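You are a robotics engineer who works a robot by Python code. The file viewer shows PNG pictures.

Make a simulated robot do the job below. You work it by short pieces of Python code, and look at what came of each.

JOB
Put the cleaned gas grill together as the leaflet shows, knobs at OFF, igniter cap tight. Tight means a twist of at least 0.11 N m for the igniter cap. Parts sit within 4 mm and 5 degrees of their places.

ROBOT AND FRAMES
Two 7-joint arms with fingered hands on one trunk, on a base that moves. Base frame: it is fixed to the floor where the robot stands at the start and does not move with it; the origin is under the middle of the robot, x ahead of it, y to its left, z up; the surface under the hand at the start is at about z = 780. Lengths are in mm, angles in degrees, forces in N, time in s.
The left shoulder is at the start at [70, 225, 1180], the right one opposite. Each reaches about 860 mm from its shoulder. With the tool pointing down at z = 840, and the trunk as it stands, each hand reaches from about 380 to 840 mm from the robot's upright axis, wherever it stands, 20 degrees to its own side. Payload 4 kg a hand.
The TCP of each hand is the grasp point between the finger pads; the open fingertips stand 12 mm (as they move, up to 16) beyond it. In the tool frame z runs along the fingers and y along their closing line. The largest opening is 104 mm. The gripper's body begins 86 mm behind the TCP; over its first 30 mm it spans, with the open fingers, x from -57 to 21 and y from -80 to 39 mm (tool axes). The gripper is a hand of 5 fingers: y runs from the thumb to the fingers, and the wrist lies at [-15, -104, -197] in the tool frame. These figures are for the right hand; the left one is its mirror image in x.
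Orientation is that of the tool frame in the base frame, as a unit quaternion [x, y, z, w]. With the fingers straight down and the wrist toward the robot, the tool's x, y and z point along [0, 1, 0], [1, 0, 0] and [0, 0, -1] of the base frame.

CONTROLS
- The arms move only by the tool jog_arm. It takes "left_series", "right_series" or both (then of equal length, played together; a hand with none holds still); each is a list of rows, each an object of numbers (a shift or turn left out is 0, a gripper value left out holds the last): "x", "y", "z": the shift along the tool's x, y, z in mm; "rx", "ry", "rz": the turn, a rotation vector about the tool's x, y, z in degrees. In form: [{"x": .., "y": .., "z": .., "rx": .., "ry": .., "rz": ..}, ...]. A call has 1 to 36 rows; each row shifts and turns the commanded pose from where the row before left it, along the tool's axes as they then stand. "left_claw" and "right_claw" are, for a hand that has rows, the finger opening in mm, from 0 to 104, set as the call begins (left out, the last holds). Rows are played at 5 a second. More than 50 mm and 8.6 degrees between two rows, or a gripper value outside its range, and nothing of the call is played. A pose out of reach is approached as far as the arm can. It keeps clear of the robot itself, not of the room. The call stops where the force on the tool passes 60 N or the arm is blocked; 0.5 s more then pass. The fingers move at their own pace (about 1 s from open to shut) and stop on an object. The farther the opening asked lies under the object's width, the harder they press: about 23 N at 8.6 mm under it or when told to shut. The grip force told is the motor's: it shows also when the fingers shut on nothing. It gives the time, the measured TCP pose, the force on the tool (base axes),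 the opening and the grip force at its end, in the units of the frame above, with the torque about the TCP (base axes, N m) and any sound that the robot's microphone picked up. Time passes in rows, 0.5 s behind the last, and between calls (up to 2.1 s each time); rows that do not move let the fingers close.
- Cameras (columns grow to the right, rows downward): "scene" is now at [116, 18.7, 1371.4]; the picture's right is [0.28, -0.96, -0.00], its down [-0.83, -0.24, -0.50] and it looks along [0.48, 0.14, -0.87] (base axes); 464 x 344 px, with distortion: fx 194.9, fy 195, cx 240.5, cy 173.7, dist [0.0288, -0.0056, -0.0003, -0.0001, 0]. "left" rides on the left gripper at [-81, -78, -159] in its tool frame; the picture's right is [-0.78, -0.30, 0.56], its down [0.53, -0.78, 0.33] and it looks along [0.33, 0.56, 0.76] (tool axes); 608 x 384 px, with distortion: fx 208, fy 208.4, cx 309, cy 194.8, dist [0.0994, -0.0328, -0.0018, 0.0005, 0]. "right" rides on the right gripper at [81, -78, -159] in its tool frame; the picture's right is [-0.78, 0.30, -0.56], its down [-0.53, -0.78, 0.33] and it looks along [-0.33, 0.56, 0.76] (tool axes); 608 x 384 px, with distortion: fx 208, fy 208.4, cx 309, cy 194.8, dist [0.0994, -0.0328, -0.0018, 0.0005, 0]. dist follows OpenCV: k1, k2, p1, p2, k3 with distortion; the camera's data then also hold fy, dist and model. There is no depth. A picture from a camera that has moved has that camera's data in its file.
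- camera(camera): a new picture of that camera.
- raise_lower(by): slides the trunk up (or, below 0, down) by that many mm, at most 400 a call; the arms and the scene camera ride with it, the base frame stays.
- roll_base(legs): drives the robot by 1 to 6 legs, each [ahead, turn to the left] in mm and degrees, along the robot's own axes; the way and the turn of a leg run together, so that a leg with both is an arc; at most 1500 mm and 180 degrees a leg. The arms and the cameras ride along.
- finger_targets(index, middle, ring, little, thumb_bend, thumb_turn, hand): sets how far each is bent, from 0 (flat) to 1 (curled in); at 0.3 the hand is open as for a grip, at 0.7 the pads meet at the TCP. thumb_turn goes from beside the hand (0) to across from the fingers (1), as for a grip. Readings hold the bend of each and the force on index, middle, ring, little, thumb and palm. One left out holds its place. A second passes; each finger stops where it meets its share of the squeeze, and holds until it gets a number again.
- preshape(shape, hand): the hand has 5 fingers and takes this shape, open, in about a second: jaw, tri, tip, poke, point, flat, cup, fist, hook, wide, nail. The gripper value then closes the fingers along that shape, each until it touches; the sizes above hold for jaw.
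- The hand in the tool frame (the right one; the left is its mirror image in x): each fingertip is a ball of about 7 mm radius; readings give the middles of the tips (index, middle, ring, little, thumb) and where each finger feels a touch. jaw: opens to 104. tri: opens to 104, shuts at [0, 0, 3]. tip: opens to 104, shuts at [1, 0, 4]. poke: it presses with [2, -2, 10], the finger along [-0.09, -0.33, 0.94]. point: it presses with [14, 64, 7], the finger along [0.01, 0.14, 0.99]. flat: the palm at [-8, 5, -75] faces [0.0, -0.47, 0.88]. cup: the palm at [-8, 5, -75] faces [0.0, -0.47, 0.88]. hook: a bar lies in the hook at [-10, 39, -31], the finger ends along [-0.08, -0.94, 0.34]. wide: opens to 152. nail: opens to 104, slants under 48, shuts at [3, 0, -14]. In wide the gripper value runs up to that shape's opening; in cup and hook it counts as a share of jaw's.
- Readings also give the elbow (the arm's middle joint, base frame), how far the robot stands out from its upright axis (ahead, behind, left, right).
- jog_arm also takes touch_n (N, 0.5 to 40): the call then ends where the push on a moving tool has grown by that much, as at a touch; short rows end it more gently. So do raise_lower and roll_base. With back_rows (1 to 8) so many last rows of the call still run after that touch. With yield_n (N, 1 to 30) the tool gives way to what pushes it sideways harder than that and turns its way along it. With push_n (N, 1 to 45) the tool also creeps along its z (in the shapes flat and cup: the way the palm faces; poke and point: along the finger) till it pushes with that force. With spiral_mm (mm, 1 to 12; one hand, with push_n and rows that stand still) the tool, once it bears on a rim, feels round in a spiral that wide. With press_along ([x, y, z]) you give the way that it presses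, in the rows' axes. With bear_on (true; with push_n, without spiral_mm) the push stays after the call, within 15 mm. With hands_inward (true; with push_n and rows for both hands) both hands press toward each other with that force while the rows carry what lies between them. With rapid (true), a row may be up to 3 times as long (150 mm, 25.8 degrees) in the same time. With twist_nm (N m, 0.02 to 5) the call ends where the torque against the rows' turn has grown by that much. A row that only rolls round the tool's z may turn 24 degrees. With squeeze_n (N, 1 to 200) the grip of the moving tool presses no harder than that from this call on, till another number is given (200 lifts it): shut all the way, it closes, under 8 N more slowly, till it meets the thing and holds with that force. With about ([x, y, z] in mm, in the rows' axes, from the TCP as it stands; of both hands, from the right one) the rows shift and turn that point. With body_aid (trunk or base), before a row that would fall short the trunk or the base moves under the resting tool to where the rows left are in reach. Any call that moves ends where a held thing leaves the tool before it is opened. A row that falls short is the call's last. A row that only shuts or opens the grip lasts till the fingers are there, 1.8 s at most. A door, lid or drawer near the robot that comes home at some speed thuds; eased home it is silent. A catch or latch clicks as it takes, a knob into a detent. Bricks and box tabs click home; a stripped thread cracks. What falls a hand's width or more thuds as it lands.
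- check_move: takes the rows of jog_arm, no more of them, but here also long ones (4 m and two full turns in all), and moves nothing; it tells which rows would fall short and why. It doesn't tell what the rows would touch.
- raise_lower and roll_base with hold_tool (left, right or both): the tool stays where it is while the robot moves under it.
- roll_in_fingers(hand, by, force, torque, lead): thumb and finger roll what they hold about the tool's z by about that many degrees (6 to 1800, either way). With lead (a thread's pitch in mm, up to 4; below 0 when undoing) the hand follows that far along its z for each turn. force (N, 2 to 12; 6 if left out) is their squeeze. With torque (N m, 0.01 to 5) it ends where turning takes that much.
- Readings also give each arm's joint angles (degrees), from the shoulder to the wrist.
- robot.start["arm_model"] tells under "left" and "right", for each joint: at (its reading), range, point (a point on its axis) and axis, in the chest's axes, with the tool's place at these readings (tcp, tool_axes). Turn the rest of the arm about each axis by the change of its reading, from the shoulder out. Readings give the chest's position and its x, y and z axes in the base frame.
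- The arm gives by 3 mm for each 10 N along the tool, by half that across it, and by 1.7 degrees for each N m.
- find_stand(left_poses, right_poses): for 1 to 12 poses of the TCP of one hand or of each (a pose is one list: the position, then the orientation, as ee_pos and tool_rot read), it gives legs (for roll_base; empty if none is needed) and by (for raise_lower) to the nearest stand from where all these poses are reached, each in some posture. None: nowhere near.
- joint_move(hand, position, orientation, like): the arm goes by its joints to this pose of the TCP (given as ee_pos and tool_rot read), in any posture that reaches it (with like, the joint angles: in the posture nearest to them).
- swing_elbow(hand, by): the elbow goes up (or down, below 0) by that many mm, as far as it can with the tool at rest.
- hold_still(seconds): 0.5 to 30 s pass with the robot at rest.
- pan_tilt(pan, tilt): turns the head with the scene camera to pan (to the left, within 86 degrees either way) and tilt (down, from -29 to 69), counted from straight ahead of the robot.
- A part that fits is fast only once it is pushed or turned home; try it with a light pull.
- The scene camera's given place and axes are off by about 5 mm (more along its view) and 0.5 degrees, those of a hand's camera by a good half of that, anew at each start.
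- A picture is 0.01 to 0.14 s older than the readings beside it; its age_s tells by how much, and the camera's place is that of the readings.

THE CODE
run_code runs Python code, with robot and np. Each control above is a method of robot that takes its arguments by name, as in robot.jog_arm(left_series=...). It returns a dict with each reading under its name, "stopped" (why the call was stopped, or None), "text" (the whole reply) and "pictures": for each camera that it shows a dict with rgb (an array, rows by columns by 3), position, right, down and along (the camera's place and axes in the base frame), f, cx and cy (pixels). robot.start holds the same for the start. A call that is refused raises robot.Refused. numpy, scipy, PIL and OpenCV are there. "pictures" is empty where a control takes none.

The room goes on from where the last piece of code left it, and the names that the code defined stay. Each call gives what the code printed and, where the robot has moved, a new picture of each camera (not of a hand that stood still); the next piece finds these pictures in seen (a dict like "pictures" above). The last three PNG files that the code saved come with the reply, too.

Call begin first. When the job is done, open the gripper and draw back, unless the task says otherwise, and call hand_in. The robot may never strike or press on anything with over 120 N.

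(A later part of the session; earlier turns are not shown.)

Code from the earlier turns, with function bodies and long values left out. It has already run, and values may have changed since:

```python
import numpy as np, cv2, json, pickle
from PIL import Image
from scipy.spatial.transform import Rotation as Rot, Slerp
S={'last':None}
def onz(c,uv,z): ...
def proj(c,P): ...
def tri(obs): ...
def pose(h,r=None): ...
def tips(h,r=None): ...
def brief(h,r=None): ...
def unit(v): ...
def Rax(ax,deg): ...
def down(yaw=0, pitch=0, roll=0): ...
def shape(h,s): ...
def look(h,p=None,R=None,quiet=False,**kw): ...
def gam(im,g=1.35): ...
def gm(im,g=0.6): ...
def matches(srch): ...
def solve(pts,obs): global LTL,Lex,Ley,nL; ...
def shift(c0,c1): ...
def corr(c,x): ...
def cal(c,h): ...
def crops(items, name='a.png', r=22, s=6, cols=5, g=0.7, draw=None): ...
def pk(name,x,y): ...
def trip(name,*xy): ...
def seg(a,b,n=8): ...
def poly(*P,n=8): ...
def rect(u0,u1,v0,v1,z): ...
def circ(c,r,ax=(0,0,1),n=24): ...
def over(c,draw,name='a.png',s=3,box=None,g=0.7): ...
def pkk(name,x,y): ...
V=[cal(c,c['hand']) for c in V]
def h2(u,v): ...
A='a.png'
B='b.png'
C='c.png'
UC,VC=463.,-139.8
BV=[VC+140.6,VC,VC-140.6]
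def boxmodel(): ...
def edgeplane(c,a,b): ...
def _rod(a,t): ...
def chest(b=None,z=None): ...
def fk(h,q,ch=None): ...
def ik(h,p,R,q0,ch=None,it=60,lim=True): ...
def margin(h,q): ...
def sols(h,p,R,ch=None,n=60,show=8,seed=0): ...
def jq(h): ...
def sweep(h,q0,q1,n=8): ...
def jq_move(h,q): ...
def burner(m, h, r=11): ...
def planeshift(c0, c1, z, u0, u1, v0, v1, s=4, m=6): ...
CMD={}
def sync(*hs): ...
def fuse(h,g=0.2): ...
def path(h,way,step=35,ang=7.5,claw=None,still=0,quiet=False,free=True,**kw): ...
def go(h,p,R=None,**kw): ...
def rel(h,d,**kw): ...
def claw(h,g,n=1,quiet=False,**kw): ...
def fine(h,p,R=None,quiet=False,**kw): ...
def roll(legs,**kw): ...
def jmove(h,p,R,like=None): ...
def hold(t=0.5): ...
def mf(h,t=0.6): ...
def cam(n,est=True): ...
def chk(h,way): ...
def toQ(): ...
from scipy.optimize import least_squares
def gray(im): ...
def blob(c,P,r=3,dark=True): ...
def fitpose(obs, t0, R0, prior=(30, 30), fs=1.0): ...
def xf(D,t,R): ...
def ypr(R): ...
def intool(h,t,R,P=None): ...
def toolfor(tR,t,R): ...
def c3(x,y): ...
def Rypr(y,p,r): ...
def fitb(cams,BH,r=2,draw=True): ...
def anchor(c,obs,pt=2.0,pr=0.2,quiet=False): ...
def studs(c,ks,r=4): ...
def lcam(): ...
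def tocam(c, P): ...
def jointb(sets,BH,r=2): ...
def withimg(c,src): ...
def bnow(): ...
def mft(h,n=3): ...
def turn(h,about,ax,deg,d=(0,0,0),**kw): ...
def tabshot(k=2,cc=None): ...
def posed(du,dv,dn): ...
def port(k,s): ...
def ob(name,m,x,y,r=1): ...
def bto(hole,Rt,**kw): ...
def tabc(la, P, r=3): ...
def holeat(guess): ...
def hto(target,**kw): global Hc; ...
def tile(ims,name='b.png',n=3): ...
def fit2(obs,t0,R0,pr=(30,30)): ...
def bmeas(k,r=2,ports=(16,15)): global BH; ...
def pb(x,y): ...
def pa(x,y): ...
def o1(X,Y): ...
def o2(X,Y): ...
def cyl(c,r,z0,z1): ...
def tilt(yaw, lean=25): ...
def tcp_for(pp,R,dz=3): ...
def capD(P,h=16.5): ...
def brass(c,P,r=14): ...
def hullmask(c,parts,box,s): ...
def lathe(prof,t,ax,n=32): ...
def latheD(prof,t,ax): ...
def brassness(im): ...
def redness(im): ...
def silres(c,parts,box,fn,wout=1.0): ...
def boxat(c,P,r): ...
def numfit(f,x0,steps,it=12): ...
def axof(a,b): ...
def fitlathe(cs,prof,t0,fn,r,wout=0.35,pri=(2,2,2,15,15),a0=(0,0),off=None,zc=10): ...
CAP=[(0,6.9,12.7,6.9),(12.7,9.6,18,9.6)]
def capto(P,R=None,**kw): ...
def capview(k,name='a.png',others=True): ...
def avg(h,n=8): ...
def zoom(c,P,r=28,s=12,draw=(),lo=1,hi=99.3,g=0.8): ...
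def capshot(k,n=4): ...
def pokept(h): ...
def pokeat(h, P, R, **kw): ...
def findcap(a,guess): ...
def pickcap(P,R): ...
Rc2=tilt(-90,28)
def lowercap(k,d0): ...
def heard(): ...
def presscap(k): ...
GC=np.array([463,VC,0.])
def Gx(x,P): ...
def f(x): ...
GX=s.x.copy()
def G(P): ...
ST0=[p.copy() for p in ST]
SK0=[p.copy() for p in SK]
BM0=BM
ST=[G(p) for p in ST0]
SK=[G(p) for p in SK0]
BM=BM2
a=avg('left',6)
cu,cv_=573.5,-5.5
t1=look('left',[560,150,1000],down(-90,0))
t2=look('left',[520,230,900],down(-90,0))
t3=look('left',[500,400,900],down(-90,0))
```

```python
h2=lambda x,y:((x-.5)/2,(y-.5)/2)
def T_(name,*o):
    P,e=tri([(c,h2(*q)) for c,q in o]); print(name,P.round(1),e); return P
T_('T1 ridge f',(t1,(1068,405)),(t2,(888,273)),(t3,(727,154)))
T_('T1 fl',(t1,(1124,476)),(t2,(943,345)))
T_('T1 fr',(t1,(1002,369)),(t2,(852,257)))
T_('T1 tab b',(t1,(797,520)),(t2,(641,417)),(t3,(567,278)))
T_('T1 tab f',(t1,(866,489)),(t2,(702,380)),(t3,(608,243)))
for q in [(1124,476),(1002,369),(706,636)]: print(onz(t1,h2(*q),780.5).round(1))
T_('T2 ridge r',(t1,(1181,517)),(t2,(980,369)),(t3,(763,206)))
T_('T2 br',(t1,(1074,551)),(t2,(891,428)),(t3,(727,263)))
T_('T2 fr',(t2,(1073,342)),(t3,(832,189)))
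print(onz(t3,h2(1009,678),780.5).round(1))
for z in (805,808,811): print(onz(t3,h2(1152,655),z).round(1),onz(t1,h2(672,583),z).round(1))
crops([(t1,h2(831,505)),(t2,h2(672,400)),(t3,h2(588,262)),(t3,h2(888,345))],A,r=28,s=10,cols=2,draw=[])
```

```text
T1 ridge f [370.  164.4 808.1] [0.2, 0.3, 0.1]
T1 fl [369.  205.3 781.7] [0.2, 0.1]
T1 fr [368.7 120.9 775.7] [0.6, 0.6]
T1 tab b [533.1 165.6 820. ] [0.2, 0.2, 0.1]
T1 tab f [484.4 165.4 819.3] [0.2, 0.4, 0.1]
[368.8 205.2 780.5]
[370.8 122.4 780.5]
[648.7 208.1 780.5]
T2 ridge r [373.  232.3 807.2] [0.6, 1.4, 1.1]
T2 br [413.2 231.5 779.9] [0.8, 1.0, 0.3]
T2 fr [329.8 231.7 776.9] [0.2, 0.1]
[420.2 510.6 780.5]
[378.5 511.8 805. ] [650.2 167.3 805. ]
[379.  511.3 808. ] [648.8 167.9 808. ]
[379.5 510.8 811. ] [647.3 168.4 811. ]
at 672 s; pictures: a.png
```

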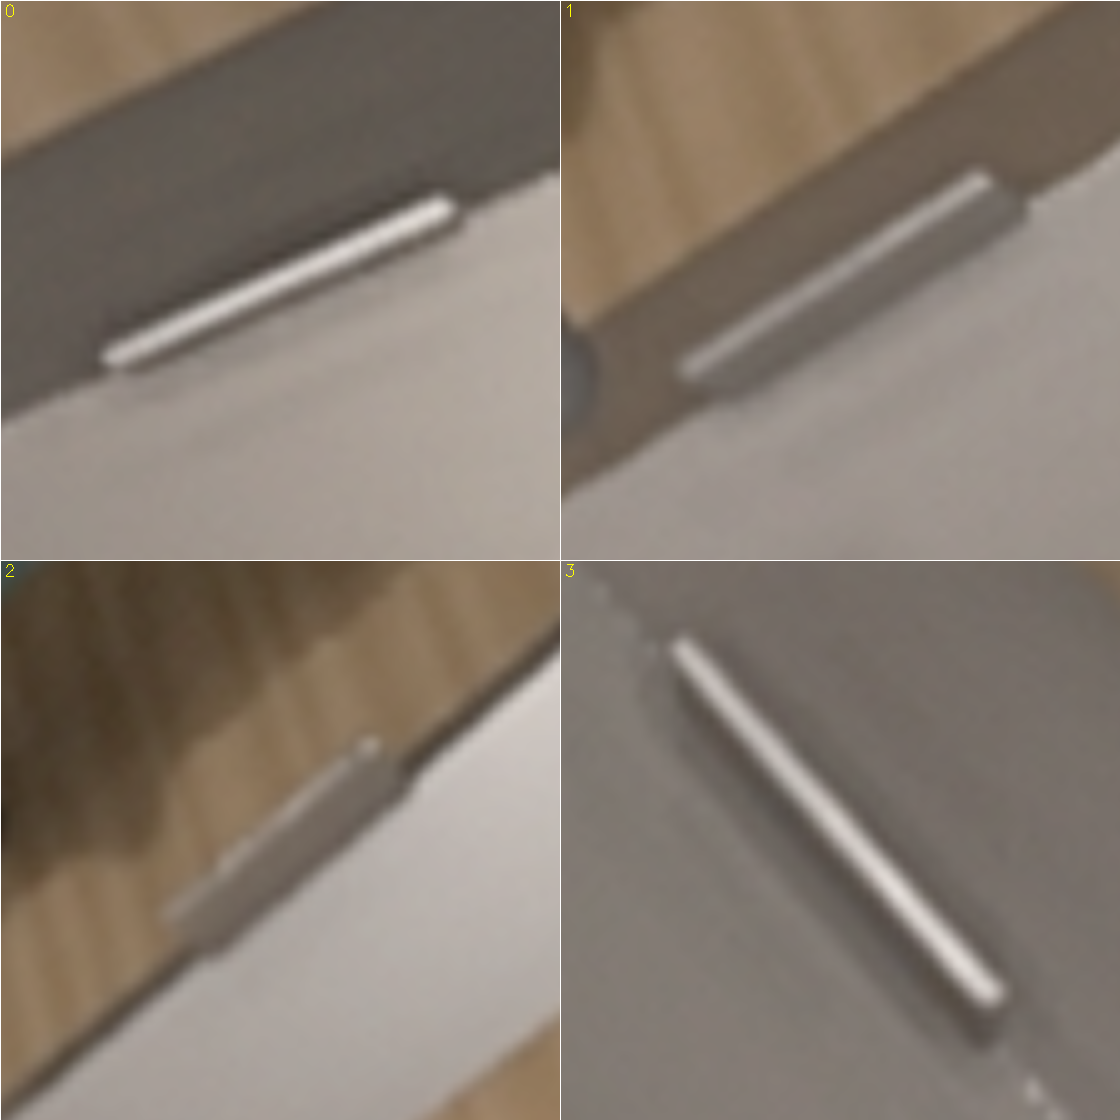

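```python
rel('left',[0,0,100],quiet=True); shape('left','tri'); claw('left',0,5,quiet=True,squeeze_n=8); print(np.array(S['last']['left_fingertips']))
claw('left',26,3,quiet=True); print(np.array(S['last']['left_fingertips']))
go('left',[540,100,1060],down(-90,0),quiet=True)
g1=look('left',[560,-60,1060],down(-90,0)); g1=avg('left',4)
g2=look('left',[600,-60,1060],down(-55,0)); g2=avg('left',4)
gs=avg('scene',4)
FC=[np.array([304.5,VC+218.3,952]),np.array([304.5,VC-218.3,952])]
crops([(c,P) for c in (g1,g2,gs) for P in SK+[G(f) for f in FC]],A,r=14,s=8,cols=6)
over(g1,BM,B,2); over(g2,BM,C,2)
```

```text
[[ -8.6   1.7   4. ]
 [  9.    2.    3.2]
 [ 24.4  -6.8 -62.8]
 [ 36.2  -7.8 -68. ]
 [ -1.1  -5.    1.8]]
[[ -8.9  20.5   4.5]
 [  9.   20.1   4. ]
 [ 25.6  -6.9 -55.4]
 [ 36.8  -7.9 -61.8]
 [ -0.7 -21.8   2.5]]
view 171 left [ 558.4  -59.2 1059. ] elbow [ 428.  289. 1130.]
view 172 left [ 599.4  -61.3 1059.3] elbow [ 427.  295. 1142.]
at 688 s; pictures: scene, left, a.png, b.png, c.png
```

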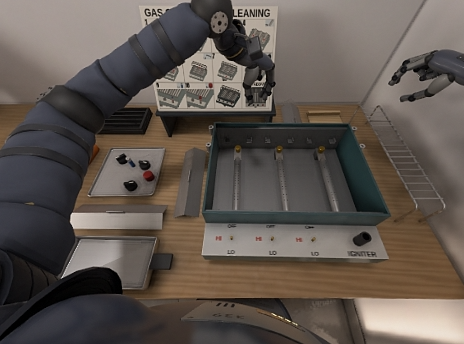

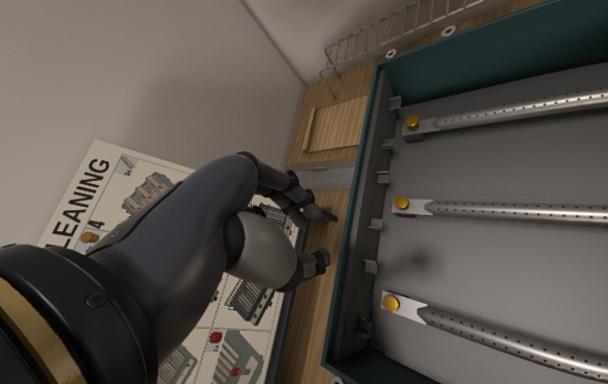

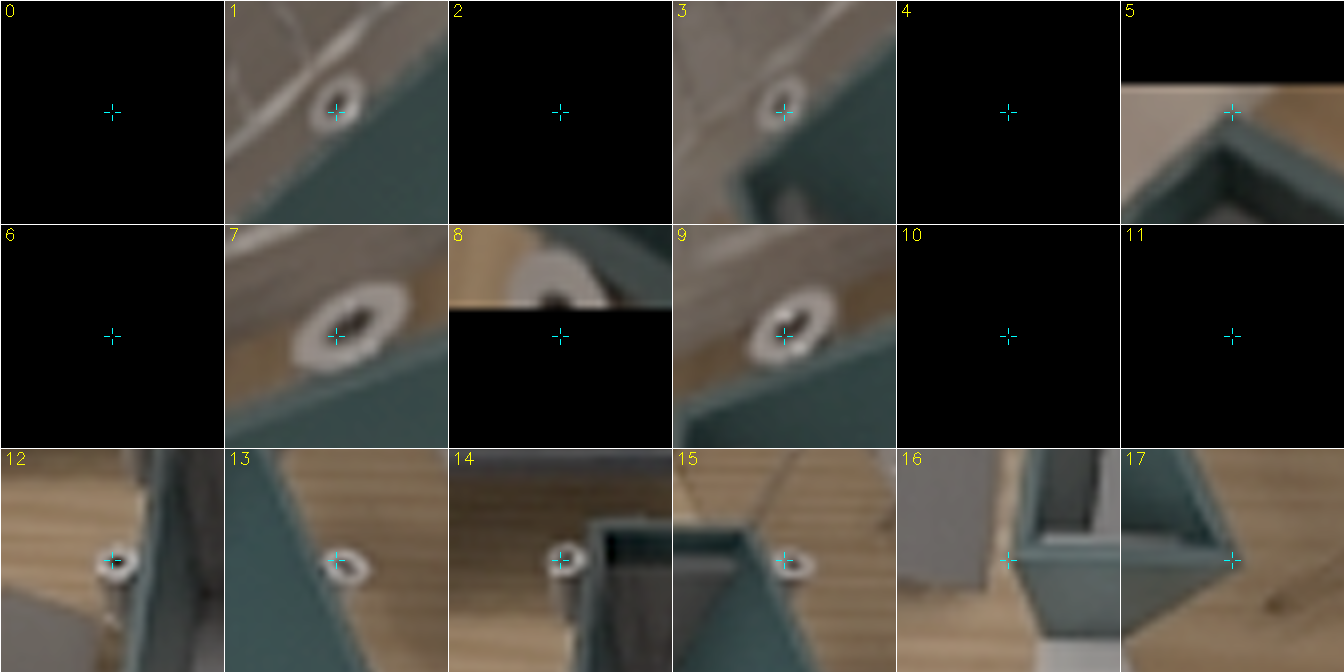

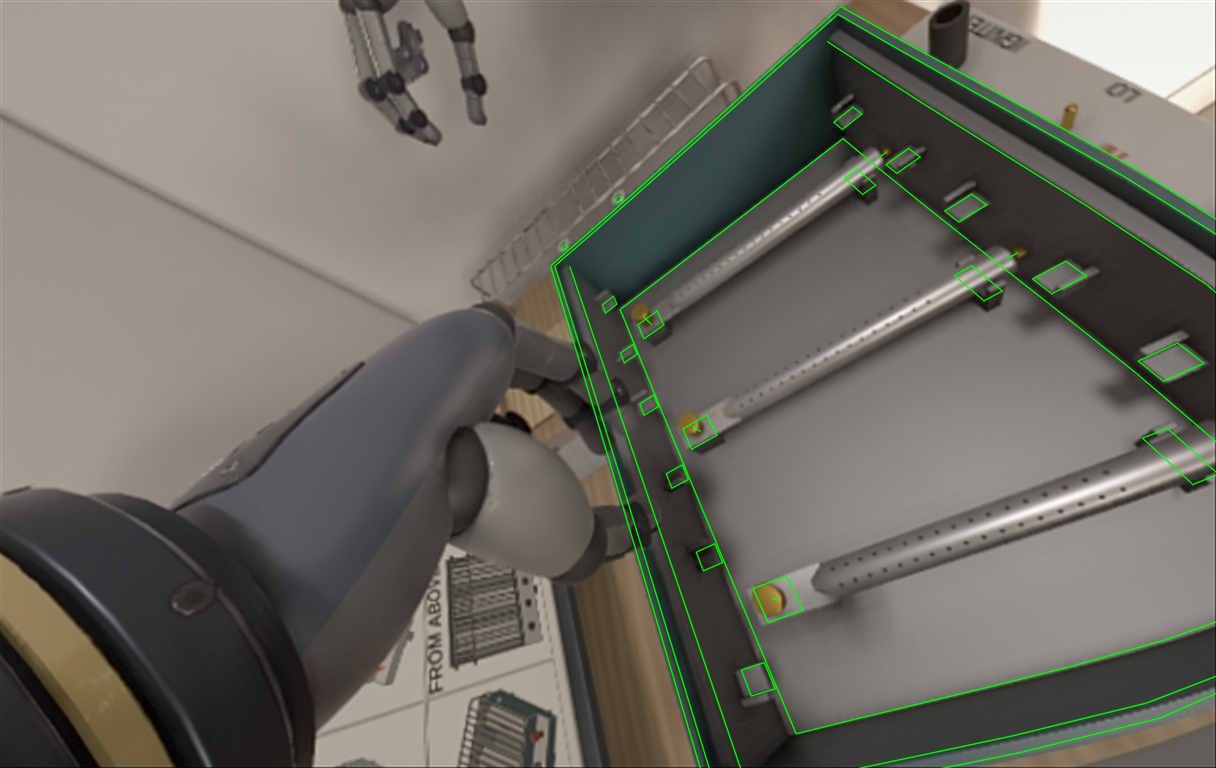

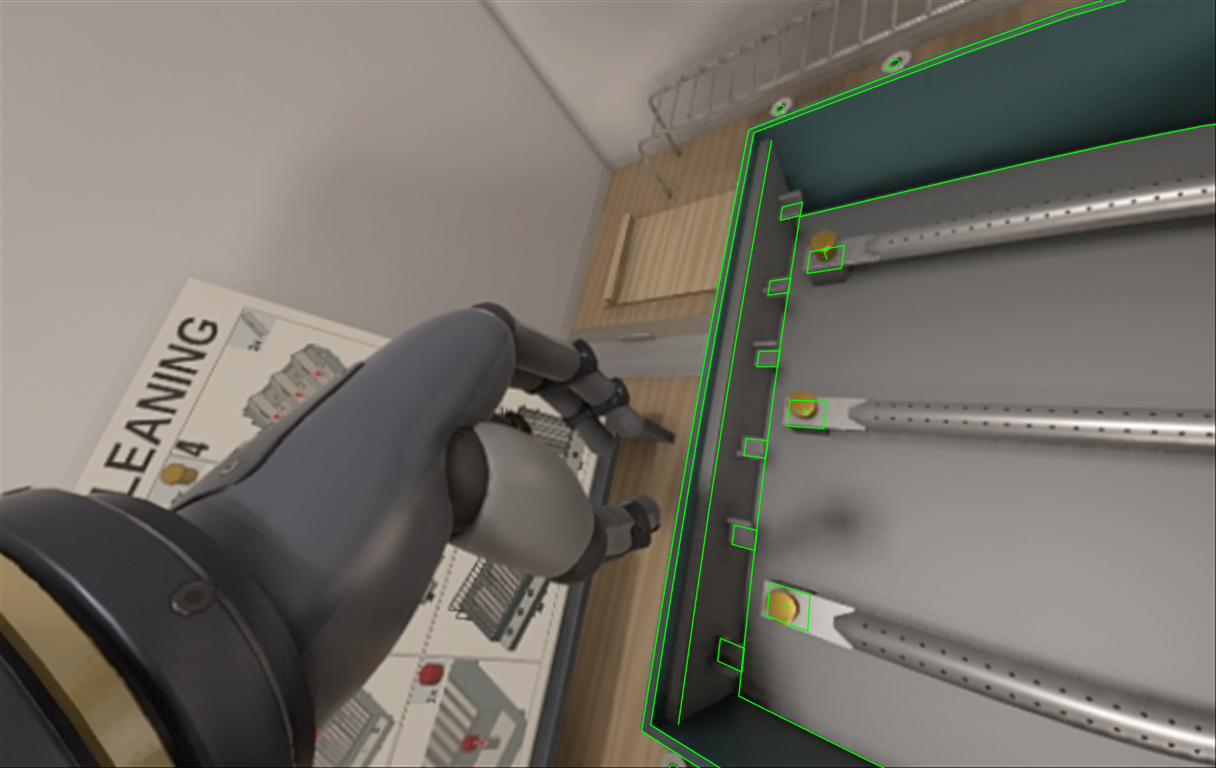

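```python
src='''
from scipy.ndimage import map_coordinates
def edgeobs(c,P0,P1,n=12,r=2.5,minmag=4.0,mask=None):
    # returns list of (3D point, image point, normal)
    out=[]; im=c.get('f32',c['rgb'].astype(np.float32)); H,W=im.shape[:2]
    P0=np.array(P0,float);P1=np.array(P1,float); d=unit(P1-P0)
    for s in np.linspace(0,1,n):
        P=P0+(P1-P0)*s; q=proj(c,P); q2=proj(c,P+d)
        if not(6<q[0]<W-6 and 6<q[1]<H-6): continue
        if mask is not None and mask[int(q[1]),int(q[0])]: continue
        t=unit(q2-q); nn=np.array([-t[1],t[0]]); ss=np.arange(-r-1,r+1.01,0.25)
        pr=0
        for a in (-2,-1,0,1,2):
            xy=q+ss[:,None]*nn+a*t; pr=pr+np.stack([map_coordinates(im[...,k],[xy[:,1],xy[:,0]],order=1) for k in range(3)],-1)/5
        g=np.linalg.norm(pr[4:]-pr[:-4],axis=1); sc=ss[2:-2]; w=g*np.exp(-0.5*(sc/(r*0.9))**2); k=w.argmax()
        if g[k]<minmag or k in(0,len(g)-1): continue
        lo,hi=max(k-3,0),min(k+4,len(g)); ww=np.clip(g[lo:hi]-0.6*g[k],0,None); e=(ww*sc[lo:hi]).sum()/ww.sum()
        out.append((P,q+e*nn,nn))
    return out
def handmask(c):
    H,W=c['rgb'].shape[:2]; m=np.zeros((H,W),np.uint8)
    if c.get('hand') in('left','right'):
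        P=np.array([(0,235),(90,240),(240,145),(310,165),(345,210),(345,285),(285,305),(215,300),(165,384),(0,384)])
        if c['hand']=='right': P[:,0]=617-P[:,0]
        cv2.fillPoly(m,[P],1)
    return m
def Ginv(x,P): return (np.array(P,float)-GC-np.array([x[0],x[1],0]))@Rax([0,0,1],x[2] if x[2]!=0 else 1e-9)+GC
def setG(x):
    global GX,ST,SK,BM
    GX=np.array(x,float); ST=[G(p) for p in ST0]; SK=[G(p) for p in SK0]; BM=[G(L) for L in BM0]
def refit(cs,apply=True,edges=True):
    x=GX.copy(); o=[(304.5,VC+218.3),(621.5,VC+218.3),(621.5,VC-218.3),(304.5,VC-218.3)]
    for it in range(3):
        pts=[];eds=[]
        for c in cs:
            H,W=c['rgb'].shape[:2]; m=handmask(c); w=0.5 if c.get('hand')=='scene' else 1
            for P in SK0:
                q=proj(c,Gx(x,P))
                if 8<q[0]<W-8 and 8<q[1]<H-8 and not m[int(q[1]),int(q[0])]: pts.append((c,P,blob(c,q,2),w))
            if edges:
                for a,b in zip(o,o[1:]+o[:1]):
                    a=Gx(x,[*a,952]);b=Gx(x,[*b,952]); out=np.cross([0,0,1],unit(b-a))
                    if (c['position']-a)@out>0: continue   # only silhouette edges
                    eds+=[(c,Ginv(x,P),q,nn,w) for P,q,nn in edgeobs(c,a+(b-a)*.03,b-(b-a)*.03,14,2.0,6,m)]
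        def f(x): return np.concatenate([w*(proj(c,Gx(x,P))-uv) for c,P,uv,w in pts]+[[0.5*w*(proj(c,Gx(x,P))-q)@nn for c,P,q,nn,w in eds]])
        x=least_squares(f,x,loss='soft_l1',f_scale=0.7).x
    r=f(x); print('grill',x.round(2),'was',GX.round(2),'pts',len(pts),'edges',len(eds),'rms',np.sqrt((r**2).mean()).round(2))
    if apply: setG(x)
    return x
'''
open('lib10.py','w').write(src); exec(src)
for c in (g1,g2,gs,t1): print(c.get('hand'),end=' '); refit([c],False)
refit([g1,g2,gs,t1])
for c in (g1,g2):
    for k in range(3): 
        t,ax=fitlathe([c],CAP,[ST[k][0],ST[k][1],872],brassness,[12],pri=(3,3,0.01,0.05,0.05)); print('   vs',ST[k].round(1))
```

```text
left grill [ 2.6  -3.13 -1.22] was [ 2.14 -4.29 -0.86] pts 2 edges 29 rms 0.82
left grill [ 1.93 -4.82 -1.22] was [ 2.14 -4.29 -0.86] pts 2 edges 20 rms 0.48
scene grill [-7.4  -7.27 -0.83] was [ 2.14 -4.29 -0.86] pts 4 edges 42 rms 0.45
left grill [-1.78 -0.81 -1.5 ] was [ 2.14 -4.29 -0.86] pts 3 edges 17 rms 1.09
grill [ 1.95 -3.32 -1.24] was [ 2.14 -4.29 -0.86] pts 11 edges 109 rms 0.8
base [573.9  -5.5 872. ] tilt u,v [ 0. -0.] err 0.9
   vs [573.6  -4.8 883. ]
base [ 571.6 -147.3  872. ] tilt u,v [-0.  0.] err 0.8
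   vs [ 570.5 -145.4  883. ]
base [ 568.7 -288.9  872. ] tilt u,v [-0.  0.] err 0.8
   vs [ 567.5 -286.   883. ]
base [572.8  -5.9 872. ] tilt u,v [0. 0.] err 1.0
   vs [573.6  -4.8 883. ]
base [ 570.4 -146.9  872. ] tilt u,v [-0. -0.] err 0.8
   vs [ 570.5 -145.4  883. ]
base [ 567.9 -288.4  872. ] tilt u,v [-0.  0.] err 0.8
   vs [ 567.5 -286.   883. ]
at 688 s; pictures: none, as the robot has not moved
```

```python
setG([2.3,-4.8,-1.15])
TL,TW,TH=139.5,41.8,28
TENT=[poly([-TL,TW,0.5],[TL,TW,0.5],[TL,0,TH],[-TL,0,TH],[-TL,TW,0.5]),poly([-TL,0,TH],[-TL,-TW,0.5],[TL,-TW,0.5],[TL,0,TH]),rect(-25,25,-2,2,40),poly([-25,2,40],[-25,2,27],[25,2,27],[25,2,40]),poly([-25,-2,40],[-25,-2,27],[25,-2,27],[25,-2,40])]
Rz=lambda d: Rot.from_euler('z',d,degrees=True).as_matrix()
T1=(np.array([509,165.8,780.]),Rz(0.6)); T2=(np.array([376,371.7,780.]),Rz(88.8))
path('left',[([520,160,1060],down(-89.4)),([509,165,860],None)],quiet=True); hold(0.5)
a=avg('left',4); brief('left')
over(a,xf(TENT,*T1)+xf(TENT,*T2),A,2)
tile([zoom(a,T1[0]+[0,0,35],(50,36),8,xf(TENT,*T1))],B,1)
```

```text
L t 691.9 stop: None | p [509.1 168.5 861.6] z [ 0.  0. -1.] y [ 0.01 -1.   -0.  ] F [-0.7  0.1 -0.4] T [ 0.02  0.01 -0.01] gap 25.0 grip 0.0 ff [0.1, 0.1, 0.0, 0.1, 0.1, 0.0] elb [ 287.  471. 1091.]
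   >> left_mean force: [-0.07, 0.0, -0.24] | right_mean force: [-0.05, 0.05, 0.02]
at 692 s; pictures: scene, left, a.png, b.png
```

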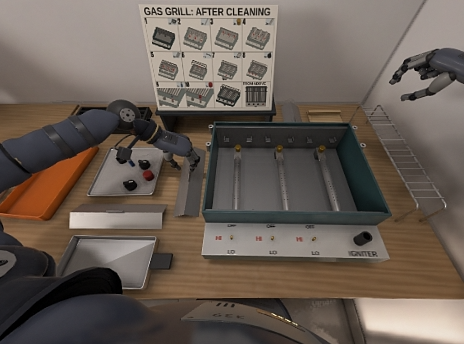

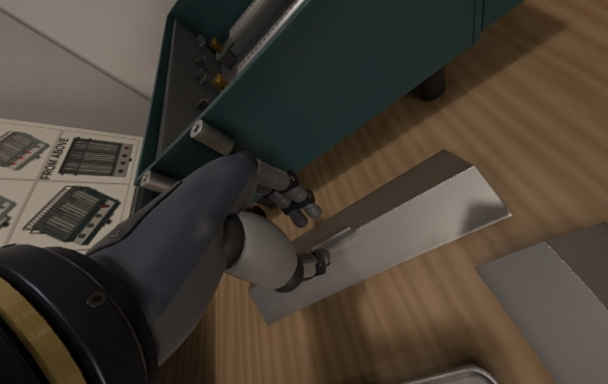

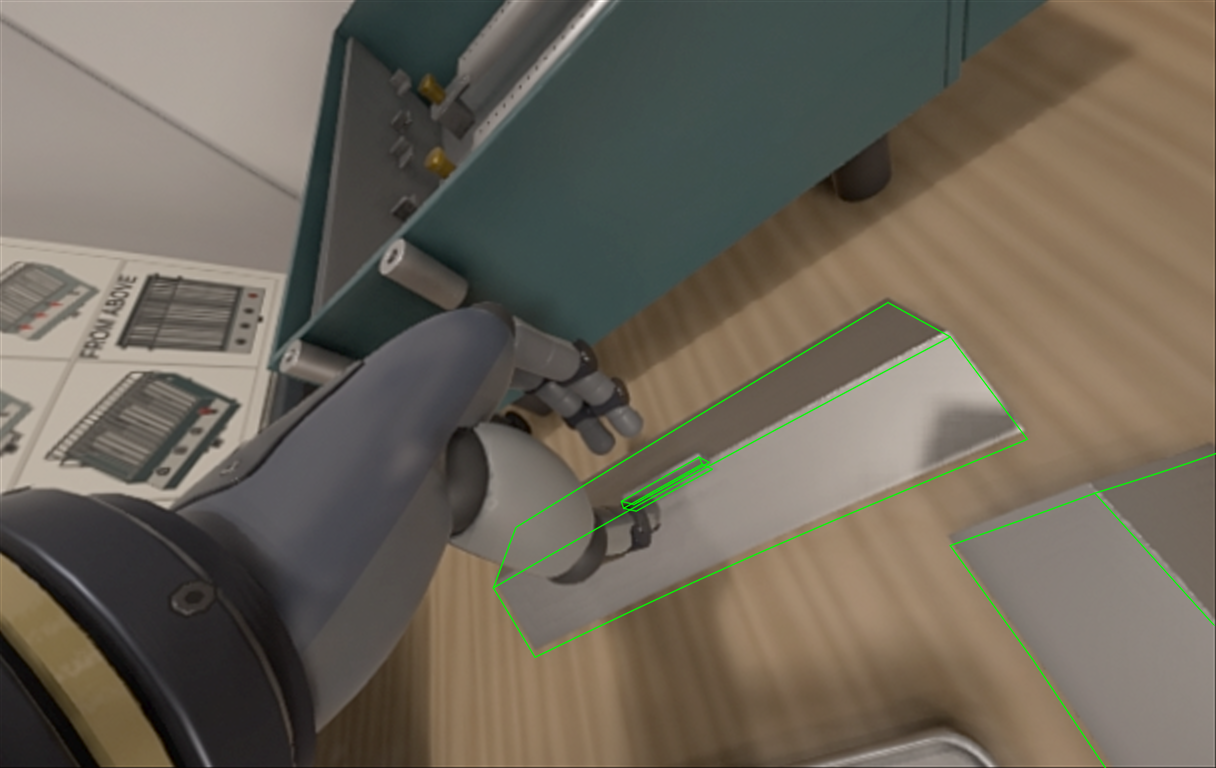

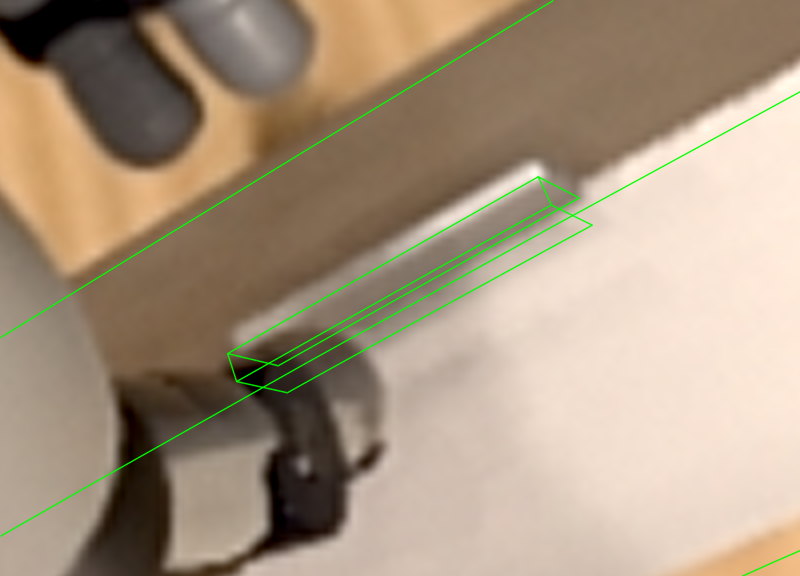

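```python
src='''
def fitedges(cs,segs,t0,R0,pri=(5,5,0.3,0.2,0.2,3),rs=(5,3,2),minmag=4,quiet=False,masks=None):
    t0=np.array(t0,float); x=np.zeros(6)
    def T(x): return t0+x[:3],Rot.from_rotvec(np.radians(x[3:])).as_matrix()@R0
    for r in rs:
        t,R=T(x); E=[]
        for i,c in enumerate(cs):
            m=handmask(c) if masks is None else masks[i]
            for a,b,n in segs:
                E+=[(c,R.T@(P-t),q,nn) for P,q,nn in edgeobs(c,t+R@np.array(a,float),t+R@np.array(b,float),n,r,minmag,m)]
        def f(x):
            t,R=T(x); return np.r_[[(proj(c,t+R@m)-q)@nn for c,m,q,nn in E],x/np.array(pri)]
        x=least_squares(f,x,loss='soft_l1',f_scale=0.5).x
    t,R=T(x)
    if not quiet: print('fit',t.round(1),'ypr',ypr(R).round(2),'n',len(E),'med',np.median(np.abs(f(x)[:-6])).round(2))
    return t,R
TSEG=[([-TL+8,TW,0.8],[TL-8,TW,0.8],14),([-TL+8,-TW,0.8],[TL-8,-TW,0.8],14),([-TL+8,0,TH],[-35,0,TH],7),([TL-8,0,TH],[35,0,TH],7)]+[([s*TL,w*(TW-5),3.9],[s*TL,w*5,TH-3.3],5) for s in(1,-1) for w in(1,-1)]
'''
open('lib11.py','w').write(src); exec(src)
print(CMD['left'][0],a['tool'][0])
for c in (t1,t2,a): fitedges([c],TSEG,*T1)
go('left',[509,165,838],down(-89.4),quiet=True,still=1); hold(0.5); a2=avg('left',4); print(pose('left')[0],CMD['left'][0],a2['tool'][0]); f=fitedges([a2],TSEG,*T1)
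over(a2,xf(TENT,*f),A,2)
```

```text
[508.99 165.69 860.3 ] [509.02 166.81 860.82]
fit [509.3 165.6 780.1] ypr [ 0.71 -0.01  0.03] n 56 med 0.13
fit [508.4 165.3 780. ] ypr [ 0.66 -0.    0.  ] n 33 med 0.06
fit [507.9 162.6 780. ] ypr [ 0.55 -0.06  0.01] n 40 med 0.17
[507.9  167.44 839.8 ] [508.76 165.47 838.38] [508.41 166.26 838.95]
fit [510.3 164.8 779.8] ypr [ 0.57 -0.05  0.01] n 39 med 0.25
at 693 s; pictures: scene, left, a.png
```

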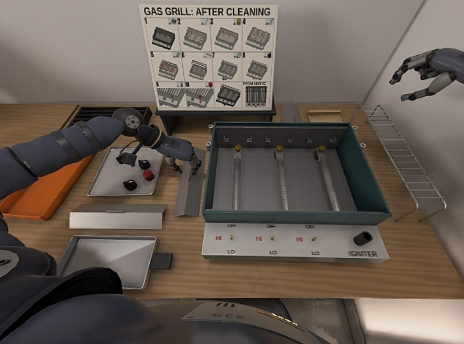

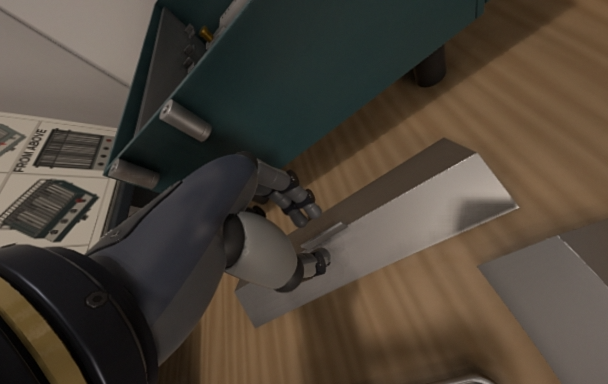

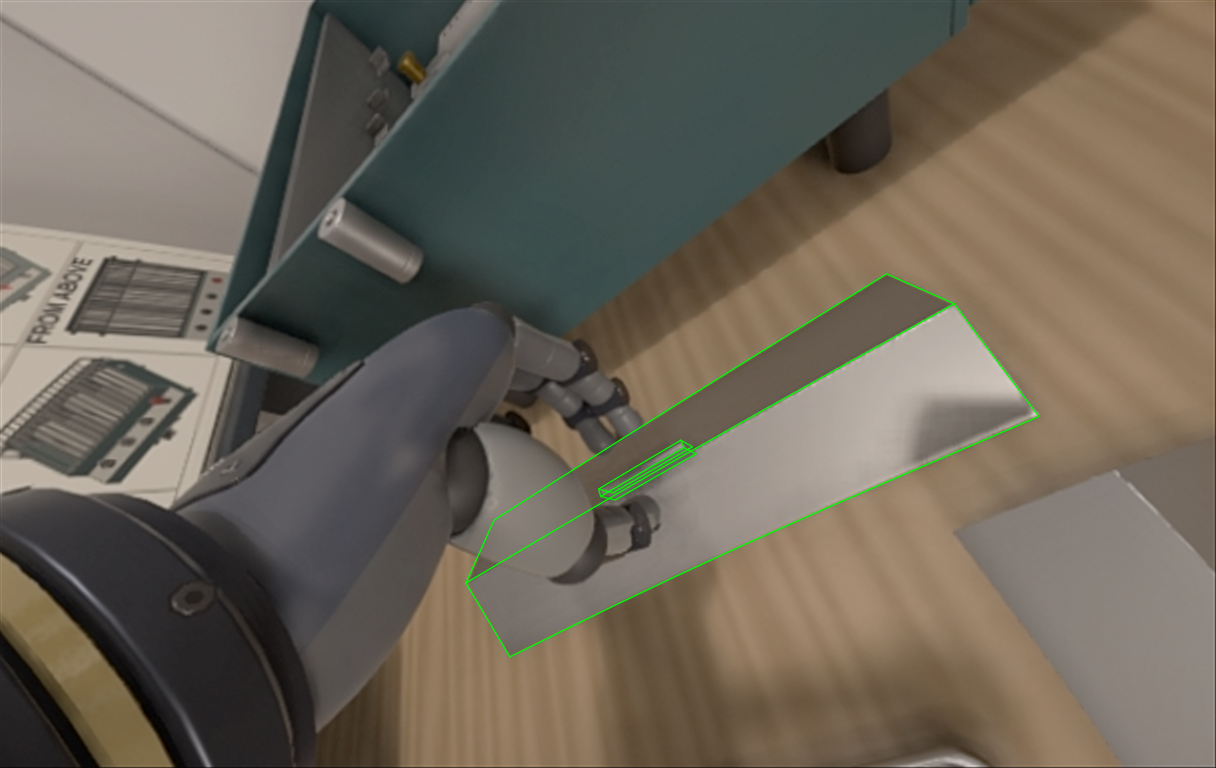

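```python
p=CMD['left'][0]+[1.2,-2,0]
r=go('left',[p[0],p[1],817],down(-89.4),step=6,touch_n=2.5,free=False)
claw('left',0,7,squeeze_n=15)
rel('left',[0,0,25],step=6,quiet=True); mft('left',2); brief('left')
a=avg('left',4); p,R=a['tool']
f=fitedges([a],TSEG,p+[0,1,-37],Rz(0.6),pri=(3,3,3,3,3,3),rs=(6,4,2.5,2)); print('tool',p)
over(a,xf(TENT,*f),A,2)
```

```text
L t 694.4 stop: None | p [510.6 163.9 817.3] z [-0.  0. -1.] y [ 0.01 -1.   -0.  ] F [-0.5  0.4  0.7] T [ 0.01 -0.01  0.  ] gap 25.0 grip 0.1 ff [0.0, 0.0, 0.0, 0.0, 0.0, 0.1] elb [ 290.  462. 1073.]
   >> left joints allow a turn about the tool's z of: [140.0, -140.0]
L t 697.2 stop: None | p [510.9 164.4 817.2] z [-0.  0. -1.] y [ 0.01 -1.   -0.  ] F [-0.9  1.3 -0.1] T [-0.03  0.02 -0.02] gap 0.0 grip 14.7 ff [6.0, 8.5, 0.0, 0.1, 14.9, 0.1] elb [ 290.  462. 1073.]
   >> left_mean force: [0.05, 0.19, 0.01] | left_touch: [[-7.8, 1.9, 4.7], [6.8, 2.0, 4.5], -, -, [-0.1, -1.5, 3.6]] | right_mean force: [0.13, -0.03, 0.1] | left joints allow a turn about the tool's z of: [140.0, -140.0]
  F [-0.   -0.06 -2.68] T [ 0.    0.01 -0.03] p [512.4 163.1 841.7] cmd [510.4 163.4 842. ]
L t 699.5 stop: None | p [512.4 163.1 841.7] z [-0.  0. -1.] y [ 0.01 -1.   -0.  ] F [-0.8 -0.2 -2.6] T [-0.01 -0.01 -0.02] gap 0.0 grip 15.3 ff [6.2, 8.8, 0.0, 0.2, 14.9, 0.0] elb [ 290.  464. 1081.]
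   >> left_mean force: [0.08, -0.14, -2.77] | left_touch: [[-7.7, 2.5, 3.9], [5.6, 0.4, 4.2], -, -, [-1.7, -1.4, 2.8]] | right_mean force: [0.42, 0.0, -0.12]
fit [508.9 166.7 805.6] ypr [ 3.75 -0.55  2.25] n 42 med 0.09
tool [511.2  163.29 841.88]
at 700 s; pictures: scene, left, a.png
```

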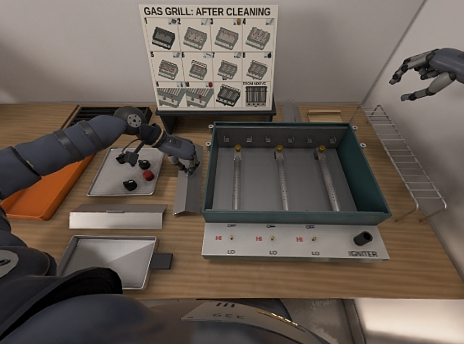

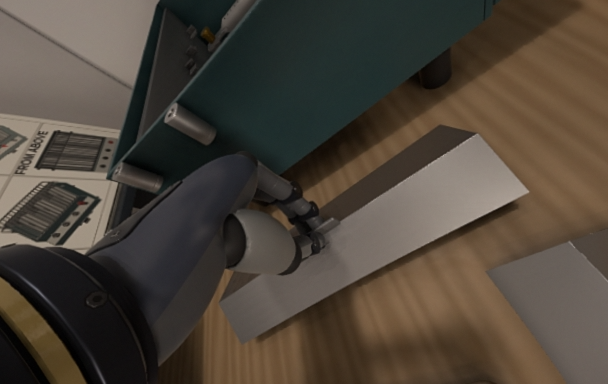

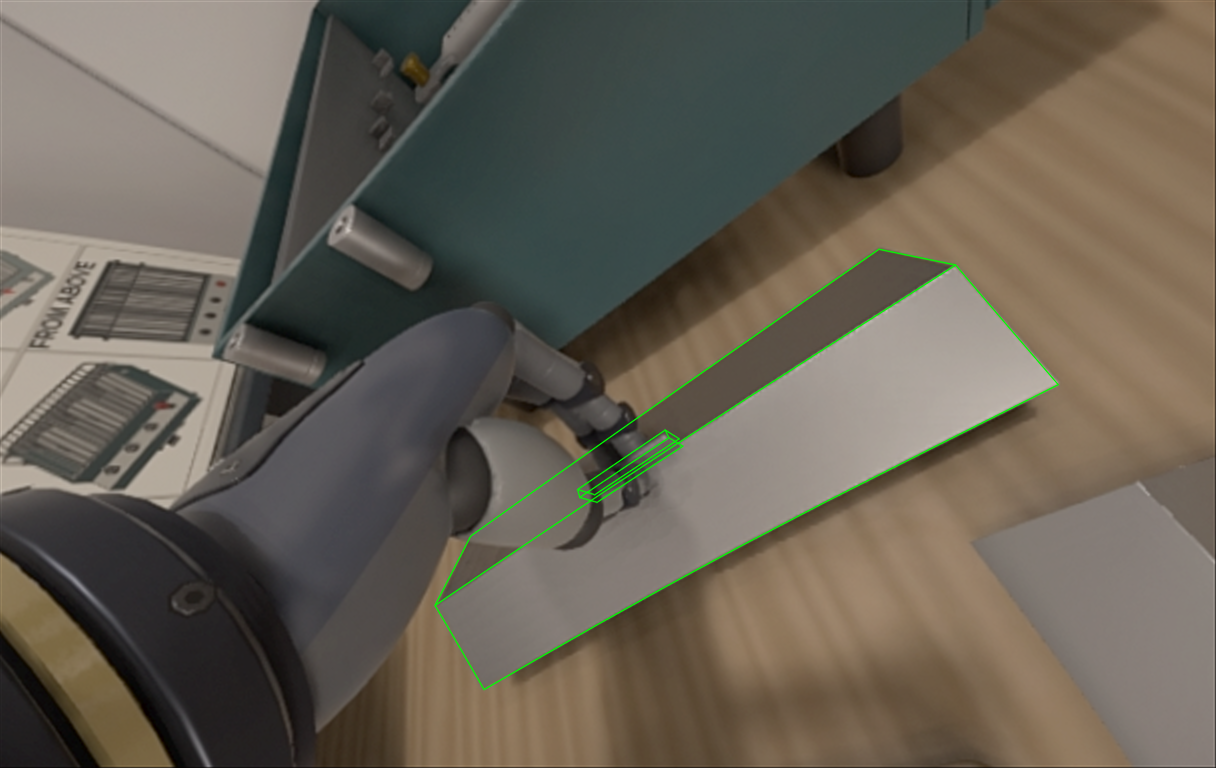

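```python
tR=intool('left',*f,P=a['tool']); print(tR)
def slot(k,z): return G([463,BV[k],z]),Rz(GX[2])
rel('left',[0,8,175],step=20,quiet=True)
p,R=toolfor(tR,*slot(1,980)); go('left',p,R,step=20,ang=3,quiet=True); hold(0.5)
def tentlook(h,n=4,show=True):
    global tR
    a=avg(h,n); p,R=a['tool']; f=fitedges([a],TSEG,p+R@tR[0],R@tR[1],pri=(2,2,2,2,2,2),rs=(5,3,2)); tR=intool(h,*f,P=a['tool'])
    if show: over(a,xf(TENT,*f)+BM,A,2)
    return a,f
a,f=tentlook('left'); print(slot(1,980)[0],GX); refit([a],False); brief('left')
```

```text
(array([-2.21, -3.26, 36.26]), array([[ 1.  , -0.06, -0.01],
       [-0.06, -1.  ,  0.04],
       [-0.01, -0.04, -1.  ]]))
fit [ 466.8 -144.2  979.5] ypr [1.17 0.1  1.02] n 44 med 0.11
[ 465.3 -144.6  980. ] [ 2.3  -4.8  -1.15]
grill [ 0.55 -5.94 -1.  ] was [ 2.3  -4.8  -1.15] pts 0 edges 19 rms 0.27
L t 706.7 stop: None | p [ 469.6 -148.9 1015.8] z [-0.01 -0.04 -1.  ] y [-0.08 -1.    0.04] F [ 0.5 -0.4 -2.7] T [-0.02  0.02  0.01] gap 0.0 grip 15.1 ff [6.6, 6.9, 0.0, 0.1, 13.4, 0.1] elb [ 432.  246. 1105.]
   >> left_mean force: [-0.06, 0.47, -2.52] | left_touch: [[-10.5, 2.9, 3.4], [8.2, 1.5, 4.2], -, -, [0.0, -0.9, 3.0]] | right_mean force: [-0.17, 0.2, -0.16]
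at 707 s; pictures: scene, left, a.png
```

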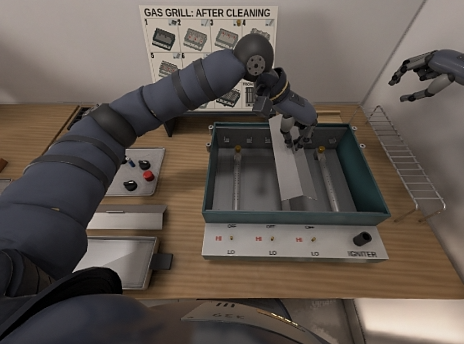

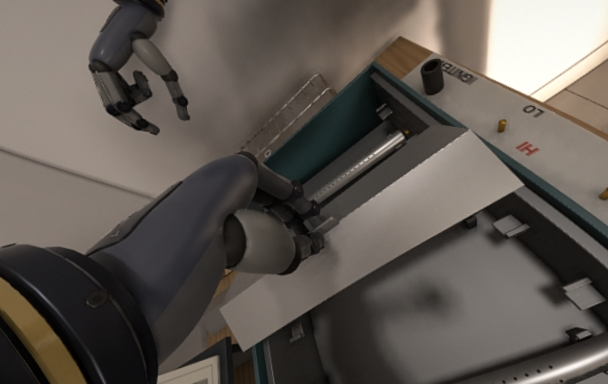

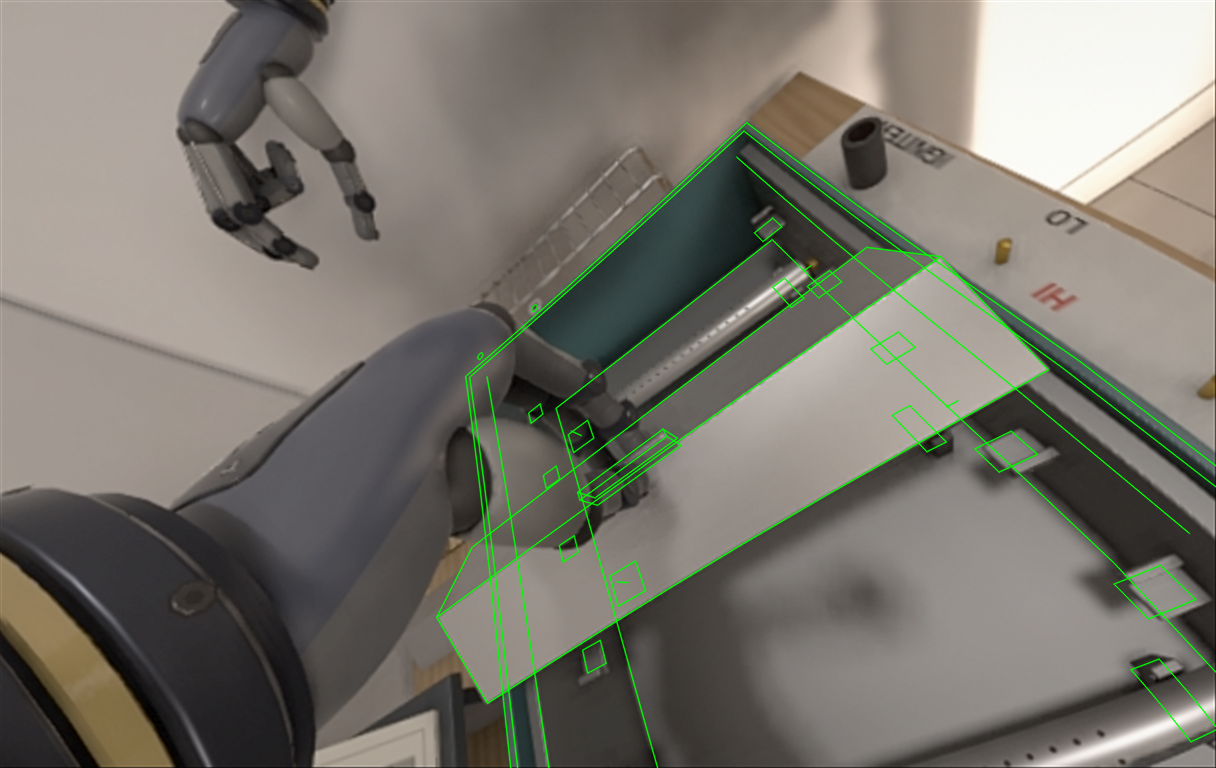

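```python
P1=G([330,BV[1]+37,893]); P2=G([330,BV[0]-37,893]); P3=G([597,BV[1]+37,893])
crops([(c,P) for P in (P1,P2,P3) for c in (a,g1,t1,V[166])],A,r=26,s=6,cols=4,draw=BM)
crops([(c,P) for P in (P1,P2,P3) for c in (a,g1,t1,V[166])],B,r=26,s=6,cols=4,draw=[])
```

```text
at 707 s; pictures: a.png, b.png
```

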